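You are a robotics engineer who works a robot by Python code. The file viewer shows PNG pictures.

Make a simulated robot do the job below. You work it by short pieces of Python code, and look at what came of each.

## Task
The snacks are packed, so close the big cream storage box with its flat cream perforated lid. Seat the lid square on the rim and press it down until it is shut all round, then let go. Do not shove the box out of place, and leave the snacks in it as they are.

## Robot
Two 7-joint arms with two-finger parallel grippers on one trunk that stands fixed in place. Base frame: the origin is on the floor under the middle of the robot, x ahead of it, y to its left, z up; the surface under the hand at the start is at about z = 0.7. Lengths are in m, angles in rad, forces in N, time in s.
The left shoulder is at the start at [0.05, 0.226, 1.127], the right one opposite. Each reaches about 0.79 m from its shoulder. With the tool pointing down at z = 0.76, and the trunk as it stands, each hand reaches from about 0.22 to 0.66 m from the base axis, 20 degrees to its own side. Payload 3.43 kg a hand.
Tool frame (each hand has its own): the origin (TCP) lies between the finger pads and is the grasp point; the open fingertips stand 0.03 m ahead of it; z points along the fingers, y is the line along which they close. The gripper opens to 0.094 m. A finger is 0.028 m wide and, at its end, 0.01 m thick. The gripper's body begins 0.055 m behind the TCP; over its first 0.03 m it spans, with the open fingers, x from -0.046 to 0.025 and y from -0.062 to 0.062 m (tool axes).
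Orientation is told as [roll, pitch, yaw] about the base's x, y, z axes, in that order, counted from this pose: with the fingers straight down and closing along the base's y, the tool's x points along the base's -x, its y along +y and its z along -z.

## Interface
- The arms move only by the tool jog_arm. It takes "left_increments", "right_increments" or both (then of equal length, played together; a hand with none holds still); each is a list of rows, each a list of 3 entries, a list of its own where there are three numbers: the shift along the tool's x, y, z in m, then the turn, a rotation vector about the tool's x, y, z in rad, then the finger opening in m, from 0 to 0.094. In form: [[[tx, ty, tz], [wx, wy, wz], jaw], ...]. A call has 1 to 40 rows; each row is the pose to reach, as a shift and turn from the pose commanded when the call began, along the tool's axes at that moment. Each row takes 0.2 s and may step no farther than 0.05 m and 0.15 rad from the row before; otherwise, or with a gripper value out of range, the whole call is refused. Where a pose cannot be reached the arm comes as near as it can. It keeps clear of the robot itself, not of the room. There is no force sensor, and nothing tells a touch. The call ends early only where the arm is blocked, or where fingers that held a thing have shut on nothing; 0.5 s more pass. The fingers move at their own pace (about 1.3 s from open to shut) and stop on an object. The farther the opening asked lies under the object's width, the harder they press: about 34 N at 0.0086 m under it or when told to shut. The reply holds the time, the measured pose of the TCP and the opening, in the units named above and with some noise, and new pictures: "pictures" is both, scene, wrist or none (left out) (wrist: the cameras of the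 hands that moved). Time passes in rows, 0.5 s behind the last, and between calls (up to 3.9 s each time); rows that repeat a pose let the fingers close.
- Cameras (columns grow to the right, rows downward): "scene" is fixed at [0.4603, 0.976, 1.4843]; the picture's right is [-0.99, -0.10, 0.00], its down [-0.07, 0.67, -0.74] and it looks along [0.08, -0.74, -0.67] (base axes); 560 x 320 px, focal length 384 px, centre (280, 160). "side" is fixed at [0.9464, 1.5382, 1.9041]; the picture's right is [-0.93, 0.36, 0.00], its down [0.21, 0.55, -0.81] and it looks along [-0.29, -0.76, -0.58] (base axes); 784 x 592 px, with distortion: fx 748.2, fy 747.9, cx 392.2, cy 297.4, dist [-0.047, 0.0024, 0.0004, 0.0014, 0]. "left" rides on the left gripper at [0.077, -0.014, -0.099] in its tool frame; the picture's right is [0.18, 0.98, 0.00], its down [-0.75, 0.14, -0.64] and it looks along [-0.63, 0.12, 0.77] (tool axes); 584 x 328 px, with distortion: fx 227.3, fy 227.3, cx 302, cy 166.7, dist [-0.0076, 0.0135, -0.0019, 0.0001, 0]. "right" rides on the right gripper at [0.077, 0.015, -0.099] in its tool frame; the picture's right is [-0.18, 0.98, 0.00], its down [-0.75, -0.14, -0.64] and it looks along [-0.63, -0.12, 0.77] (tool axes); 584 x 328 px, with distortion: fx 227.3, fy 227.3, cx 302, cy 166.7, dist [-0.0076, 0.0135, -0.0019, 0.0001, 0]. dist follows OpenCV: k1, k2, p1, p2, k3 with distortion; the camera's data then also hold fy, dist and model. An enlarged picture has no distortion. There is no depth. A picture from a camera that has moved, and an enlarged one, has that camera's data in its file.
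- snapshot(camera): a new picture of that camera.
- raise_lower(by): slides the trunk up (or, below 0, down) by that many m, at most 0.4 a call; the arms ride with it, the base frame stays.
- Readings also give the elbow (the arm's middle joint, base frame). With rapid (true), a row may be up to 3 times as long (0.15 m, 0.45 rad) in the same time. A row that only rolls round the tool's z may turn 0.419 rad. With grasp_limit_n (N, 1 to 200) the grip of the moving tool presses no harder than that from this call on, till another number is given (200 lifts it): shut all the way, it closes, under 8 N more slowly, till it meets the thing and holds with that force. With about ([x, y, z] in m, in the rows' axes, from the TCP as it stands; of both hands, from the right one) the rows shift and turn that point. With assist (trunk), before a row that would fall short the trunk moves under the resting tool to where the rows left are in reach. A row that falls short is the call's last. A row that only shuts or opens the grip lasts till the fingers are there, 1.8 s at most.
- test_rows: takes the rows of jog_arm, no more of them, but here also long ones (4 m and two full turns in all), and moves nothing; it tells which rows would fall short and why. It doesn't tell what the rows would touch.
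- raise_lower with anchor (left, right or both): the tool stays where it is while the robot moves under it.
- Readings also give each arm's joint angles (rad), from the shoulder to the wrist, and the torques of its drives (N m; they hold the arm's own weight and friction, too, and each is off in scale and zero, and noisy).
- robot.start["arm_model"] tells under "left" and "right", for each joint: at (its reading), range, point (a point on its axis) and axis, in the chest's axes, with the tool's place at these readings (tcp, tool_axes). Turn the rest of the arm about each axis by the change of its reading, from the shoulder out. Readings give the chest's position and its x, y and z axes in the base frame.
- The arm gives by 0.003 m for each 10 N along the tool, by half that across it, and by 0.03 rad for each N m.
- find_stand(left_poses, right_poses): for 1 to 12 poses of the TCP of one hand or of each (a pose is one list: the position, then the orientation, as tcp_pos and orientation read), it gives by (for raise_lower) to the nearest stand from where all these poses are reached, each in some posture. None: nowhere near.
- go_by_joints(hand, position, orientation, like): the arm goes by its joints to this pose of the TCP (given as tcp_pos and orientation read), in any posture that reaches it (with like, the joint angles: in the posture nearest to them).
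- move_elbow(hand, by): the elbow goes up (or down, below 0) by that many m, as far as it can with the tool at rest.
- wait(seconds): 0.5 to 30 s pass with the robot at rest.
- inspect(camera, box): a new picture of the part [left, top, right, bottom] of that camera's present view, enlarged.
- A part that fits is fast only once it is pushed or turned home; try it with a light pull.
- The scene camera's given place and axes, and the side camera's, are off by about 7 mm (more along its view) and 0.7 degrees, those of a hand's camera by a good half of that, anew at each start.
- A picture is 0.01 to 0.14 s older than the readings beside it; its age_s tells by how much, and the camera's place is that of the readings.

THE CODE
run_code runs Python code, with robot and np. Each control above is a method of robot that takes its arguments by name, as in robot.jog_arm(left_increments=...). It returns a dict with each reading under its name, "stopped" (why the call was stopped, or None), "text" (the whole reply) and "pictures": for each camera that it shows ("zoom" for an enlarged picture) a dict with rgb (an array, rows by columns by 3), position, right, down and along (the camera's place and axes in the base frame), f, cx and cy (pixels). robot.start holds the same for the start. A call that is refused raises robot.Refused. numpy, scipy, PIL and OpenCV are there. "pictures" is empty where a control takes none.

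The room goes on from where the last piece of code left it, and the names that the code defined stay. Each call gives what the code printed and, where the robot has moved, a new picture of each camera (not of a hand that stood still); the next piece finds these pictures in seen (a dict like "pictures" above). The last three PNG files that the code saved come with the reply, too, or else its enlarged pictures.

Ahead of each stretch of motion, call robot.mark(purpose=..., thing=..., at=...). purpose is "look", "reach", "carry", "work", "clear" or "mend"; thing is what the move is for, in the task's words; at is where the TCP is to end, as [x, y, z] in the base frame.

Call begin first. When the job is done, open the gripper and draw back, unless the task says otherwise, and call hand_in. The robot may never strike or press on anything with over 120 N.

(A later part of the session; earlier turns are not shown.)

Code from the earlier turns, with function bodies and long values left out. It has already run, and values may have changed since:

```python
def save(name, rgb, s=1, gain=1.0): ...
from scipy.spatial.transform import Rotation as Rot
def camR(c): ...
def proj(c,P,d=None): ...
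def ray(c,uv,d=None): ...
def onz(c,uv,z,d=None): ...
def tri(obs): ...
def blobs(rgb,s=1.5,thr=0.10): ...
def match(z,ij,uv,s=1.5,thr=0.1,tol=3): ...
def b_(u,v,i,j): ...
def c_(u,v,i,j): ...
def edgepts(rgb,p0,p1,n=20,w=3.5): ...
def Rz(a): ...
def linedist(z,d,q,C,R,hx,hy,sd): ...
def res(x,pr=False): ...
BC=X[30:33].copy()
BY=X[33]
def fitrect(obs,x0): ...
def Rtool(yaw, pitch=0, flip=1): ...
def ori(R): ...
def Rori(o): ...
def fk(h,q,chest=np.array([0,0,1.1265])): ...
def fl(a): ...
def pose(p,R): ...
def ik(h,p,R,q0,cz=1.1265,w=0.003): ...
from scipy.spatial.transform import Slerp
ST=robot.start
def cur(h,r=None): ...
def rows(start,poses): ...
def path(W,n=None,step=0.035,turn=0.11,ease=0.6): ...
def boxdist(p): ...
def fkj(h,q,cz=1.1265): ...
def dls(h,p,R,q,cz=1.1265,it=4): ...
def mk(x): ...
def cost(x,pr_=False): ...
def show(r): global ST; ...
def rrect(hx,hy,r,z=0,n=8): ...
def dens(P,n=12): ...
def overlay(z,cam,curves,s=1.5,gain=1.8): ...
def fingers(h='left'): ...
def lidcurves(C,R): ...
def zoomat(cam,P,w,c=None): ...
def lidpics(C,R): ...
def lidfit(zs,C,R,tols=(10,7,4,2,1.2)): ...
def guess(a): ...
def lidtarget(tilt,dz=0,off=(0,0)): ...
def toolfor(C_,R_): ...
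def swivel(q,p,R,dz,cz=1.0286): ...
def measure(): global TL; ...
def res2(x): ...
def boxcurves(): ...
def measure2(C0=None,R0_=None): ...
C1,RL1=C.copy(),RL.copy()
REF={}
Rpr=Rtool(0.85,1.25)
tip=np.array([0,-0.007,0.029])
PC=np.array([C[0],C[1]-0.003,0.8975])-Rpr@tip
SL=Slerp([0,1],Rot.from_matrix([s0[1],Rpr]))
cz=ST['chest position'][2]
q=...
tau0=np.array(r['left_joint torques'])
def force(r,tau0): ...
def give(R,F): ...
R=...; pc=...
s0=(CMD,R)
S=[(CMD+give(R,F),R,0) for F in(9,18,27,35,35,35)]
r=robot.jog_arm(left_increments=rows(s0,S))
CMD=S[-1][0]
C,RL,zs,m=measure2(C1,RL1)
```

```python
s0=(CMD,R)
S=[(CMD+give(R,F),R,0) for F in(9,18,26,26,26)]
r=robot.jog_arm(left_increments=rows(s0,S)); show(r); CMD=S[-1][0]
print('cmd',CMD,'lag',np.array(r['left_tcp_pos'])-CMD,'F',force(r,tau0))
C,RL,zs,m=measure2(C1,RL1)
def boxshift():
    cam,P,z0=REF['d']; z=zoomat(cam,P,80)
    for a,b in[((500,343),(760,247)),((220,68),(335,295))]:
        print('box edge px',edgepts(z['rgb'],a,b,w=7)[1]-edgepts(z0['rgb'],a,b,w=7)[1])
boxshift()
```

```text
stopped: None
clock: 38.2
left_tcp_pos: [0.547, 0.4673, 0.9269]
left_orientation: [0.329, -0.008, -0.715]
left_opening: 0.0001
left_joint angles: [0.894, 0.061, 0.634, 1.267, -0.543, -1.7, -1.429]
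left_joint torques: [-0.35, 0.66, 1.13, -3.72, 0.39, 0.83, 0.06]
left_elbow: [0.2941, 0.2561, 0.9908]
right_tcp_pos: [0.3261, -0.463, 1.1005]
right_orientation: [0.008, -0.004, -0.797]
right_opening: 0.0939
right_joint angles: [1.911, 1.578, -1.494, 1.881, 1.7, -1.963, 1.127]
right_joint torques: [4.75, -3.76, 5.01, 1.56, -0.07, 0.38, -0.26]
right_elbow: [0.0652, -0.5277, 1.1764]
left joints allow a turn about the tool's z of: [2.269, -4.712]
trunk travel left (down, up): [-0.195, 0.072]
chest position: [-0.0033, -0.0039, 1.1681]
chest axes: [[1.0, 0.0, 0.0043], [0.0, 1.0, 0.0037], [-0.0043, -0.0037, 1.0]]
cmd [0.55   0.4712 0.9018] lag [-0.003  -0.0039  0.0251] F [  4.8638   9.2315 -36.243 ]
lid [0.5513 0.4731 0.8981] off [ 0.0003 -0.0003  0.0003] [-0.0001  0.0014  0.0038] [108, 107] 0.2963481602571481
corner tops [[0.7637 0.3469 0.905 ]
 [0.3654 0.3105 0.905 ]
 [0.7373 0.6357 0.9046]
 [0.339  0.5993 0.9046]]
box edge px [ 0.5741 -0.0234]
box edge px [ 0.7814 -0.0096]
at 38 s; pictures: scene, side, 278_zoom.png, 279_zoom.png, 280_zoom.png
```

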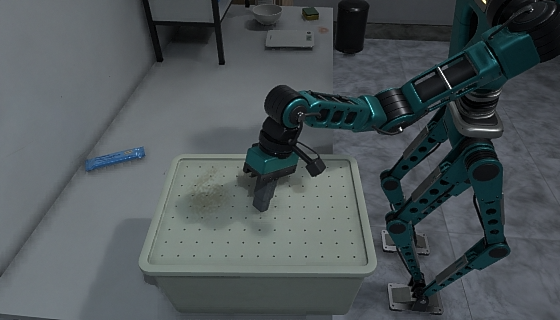

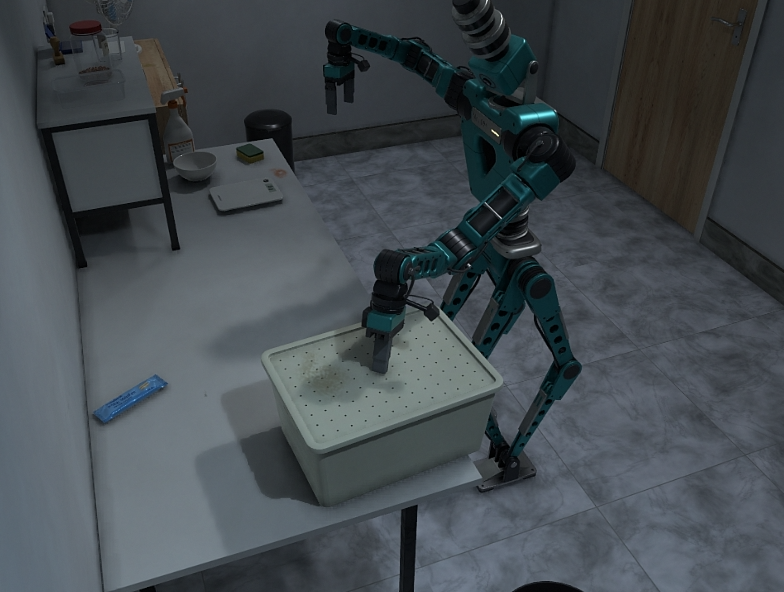

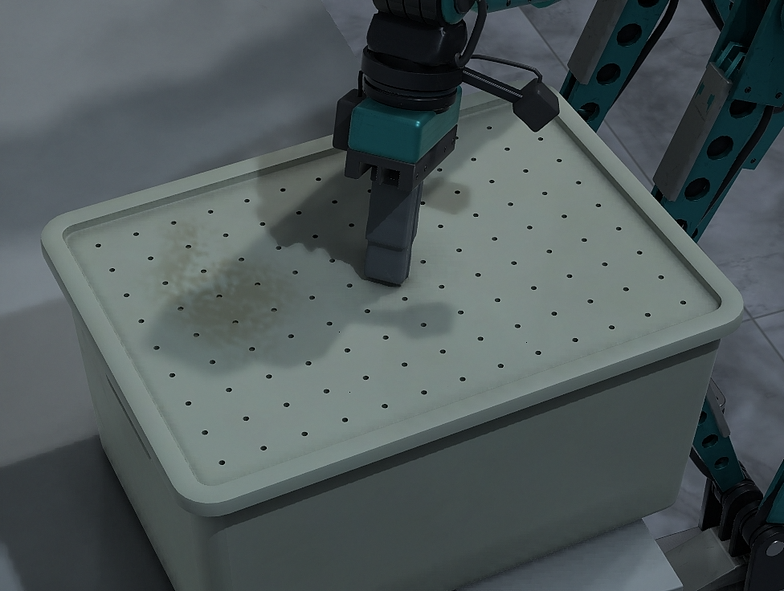

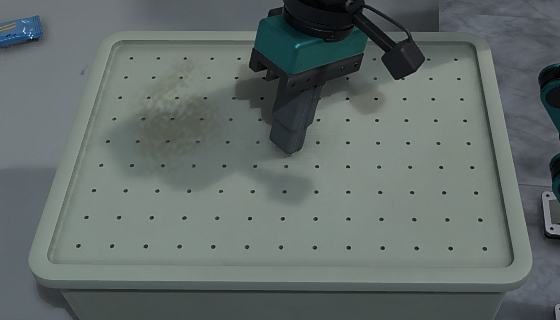

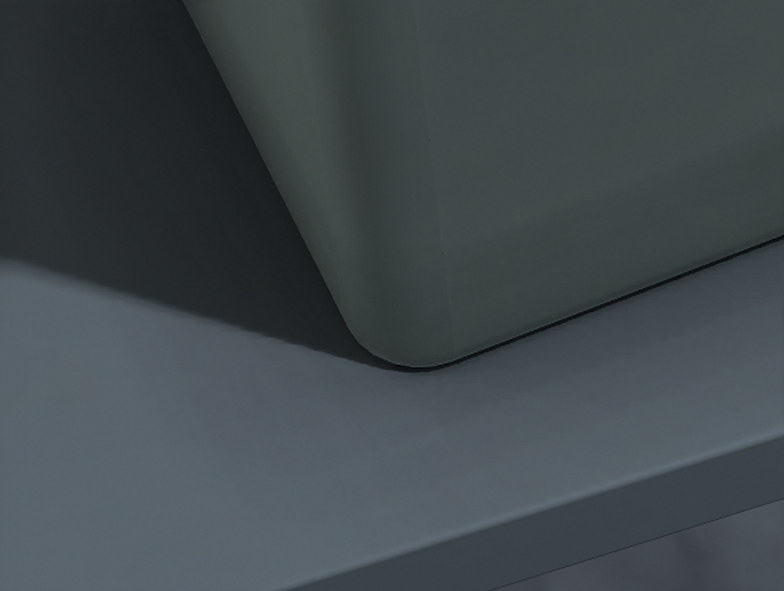

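```python
s0=(CMD,R)
end=np.array([0.47,0.37,1.05]); Re=Rtool(0.8,0.85)
S=[(CMD+f*(pc-CMD),R,0) for f in(0.3,0.7)]+[(pc+[0,0,0.006],R,0)]
S+=path([S[-1],(pc+[-0.005,-0.005,0.04],R,0.03),(end,Re,0.094)],n=10,ease=0.6)
t=robot.test_rows(left_increments=rows(s0,S))['text'];print(t)
if t.startswith('every'):
    robot.mark(purpose='clear',thing='flat cream perforated lid',at=fl(end))
    show(robot.jog_arm(left_increments=rows(s0,S)))
    C,RL,zs,m=measure2(C1,RL1); boxshift()
    save('a.png',overlay(robot.inspect(camera='side',box=[240,285,520,520])['pictures']['zoom'],'side',[],1.3,1.5))
    save('b.png',np.vstack([np.hstack([REF[k][2]['rgb'],zoomat(REF[k][0],REF[k][1],80)['rgb']])[150:480] for k in 'abc']),0.8,1.6)
```

```text
every row is in reach
stopped: None
clock: 41.2
left_tcp_pos: [0.471, 0.3693, 1.0495]
left_orientation: [0.721, 0.006, -0.773]
left_opening: 0.0937
left_joint angles: [0.696, -0.187, 0.312, 2.068, -0.735, -1.881, -1.553]
left_joint torques: [15.37, 0.19, -2.29, 2.07, 0.03, 0.47, 0.03]
left_elbow: [0.2566, 0.1733, 0.9477]
right_tcp_pos: [0.3293, -0.4609, 1.1024]
right_orientation: [0.001, -0.004, -0.799]
right_opening: 0.0939
right_joint angles: [1.913, 1.576, -1.492, 1.88, 1.702, -1.967, 1.129]
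right_joint torques: [4.73, -3.16, 4.96, 1.83, -0.08, 0.39, -0.22]
right_elbow: [0.0687, -0.5303, 1.1736]
left joints allow a turn about the tool's z of: [1.571, -0.524]
trunk travel left (down, up): [-0.195, 0.072]
chest position: [-0.0007, 0.0004, 1.167]
chest axes: [[1.0, 0.0, 0.0001], [0.0, 1.0, 0.0002], [-0.0001, -0.0002, 1.0]]
lid [0.5513 0.4731 0.8981] off [ 0.0003 -0.0003  0.0003] [0.0002 0.0011 0.0035] [117, 117] 0.26091026256032046
corner tops [[0.7637 0.3468 0.9049]
 [0.3653 0.3105 0.905 ]
 [0.7374 0.6356 0.9046]
 [0.339  0.5993 0.9046]]
box edge px [0.5634 0.0234]
box edge px [ 0.9701 -0.1576]
at 41 s; pictures: scene, right, left, side, a.png, b.png
```

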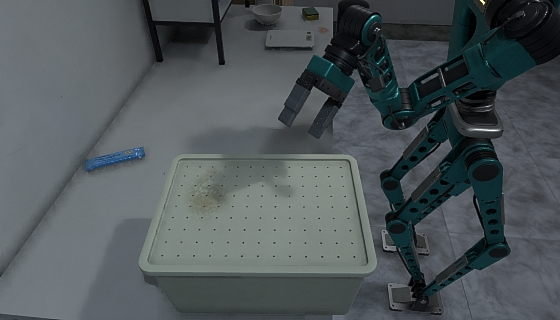

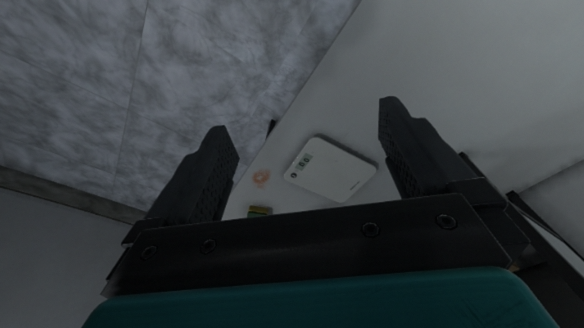

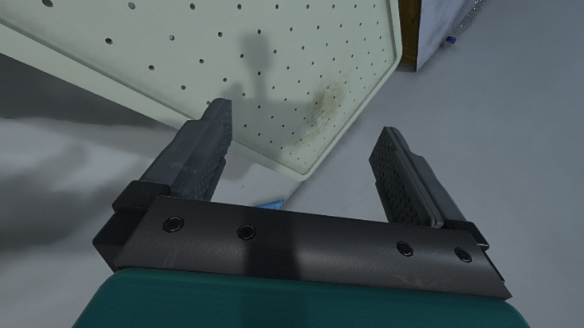

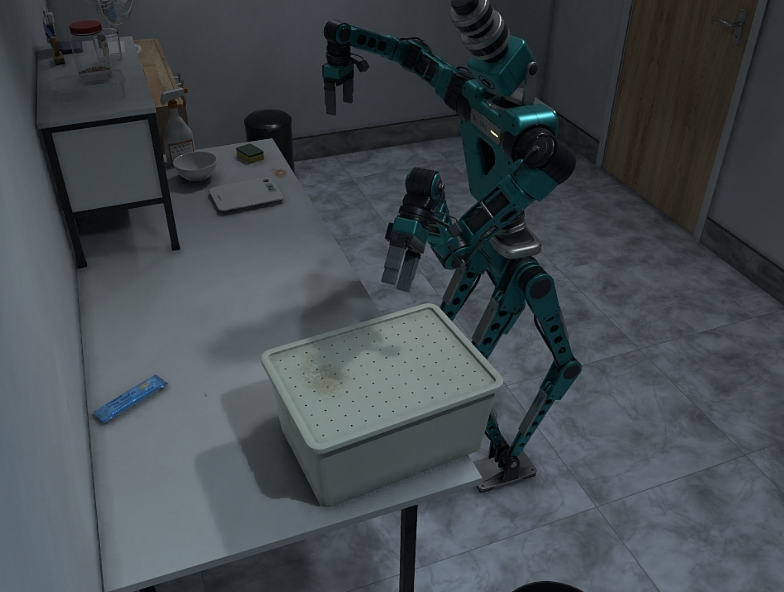

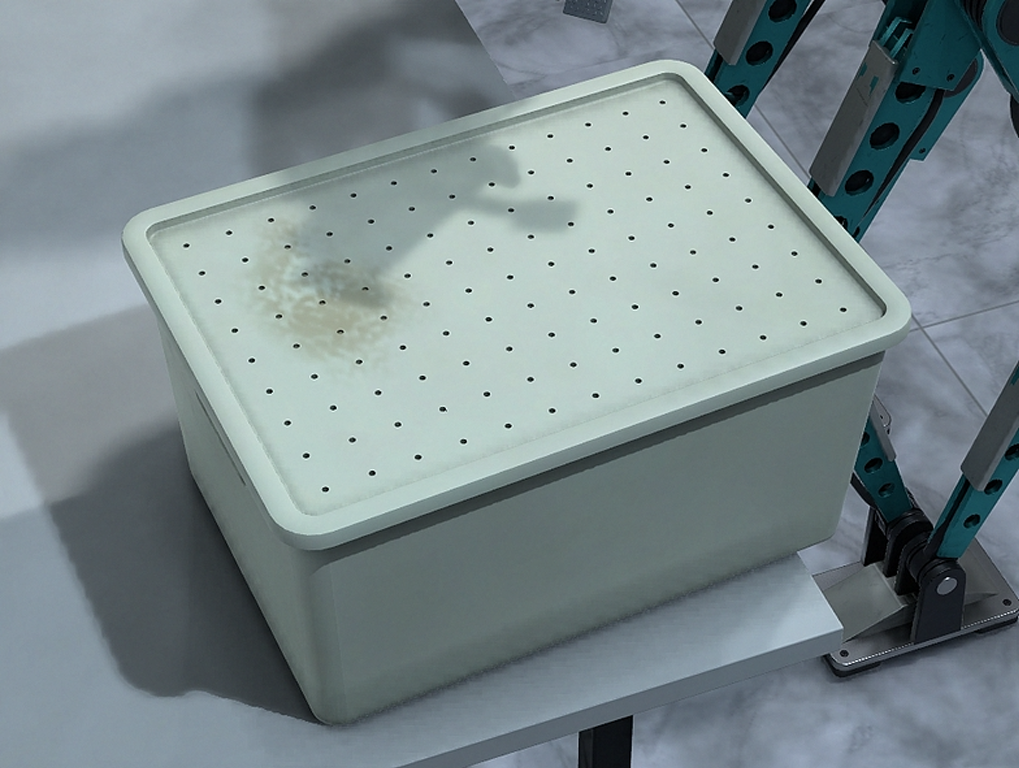

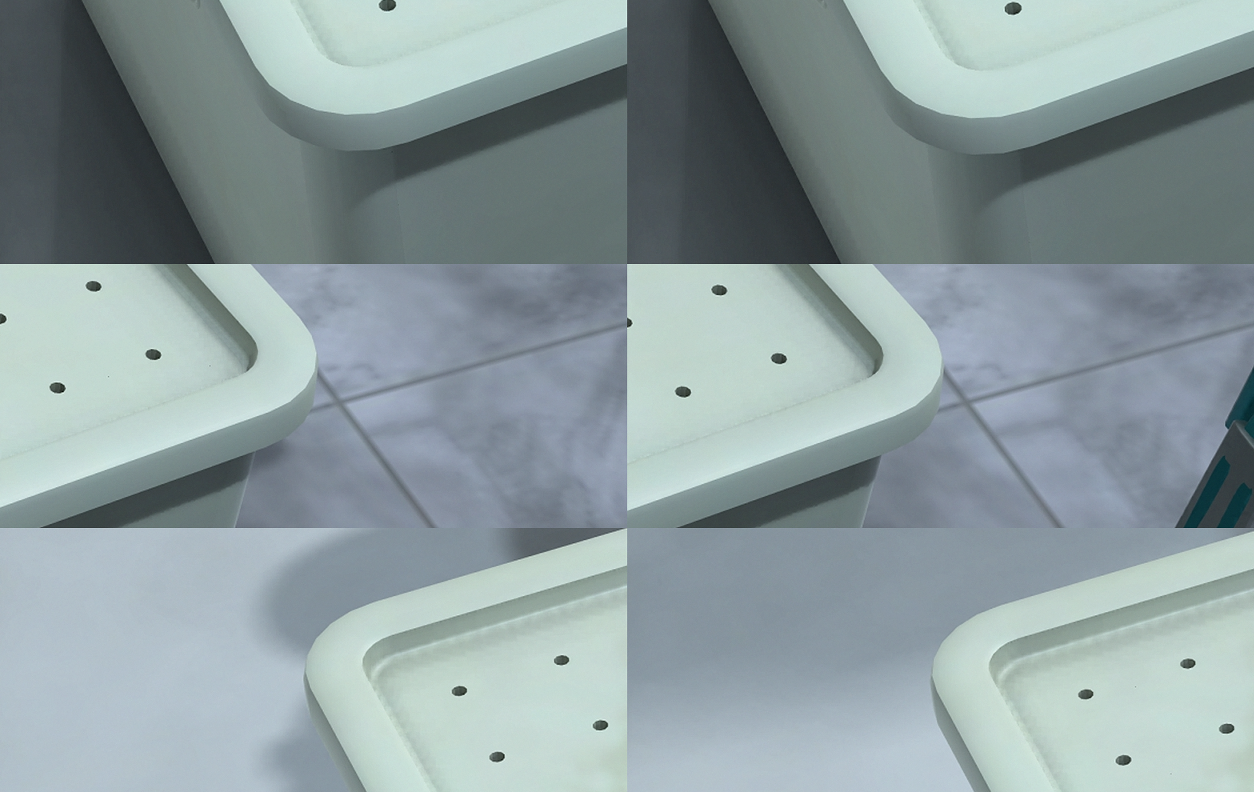

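Request:
hand_in()

```text
Handed in.
```

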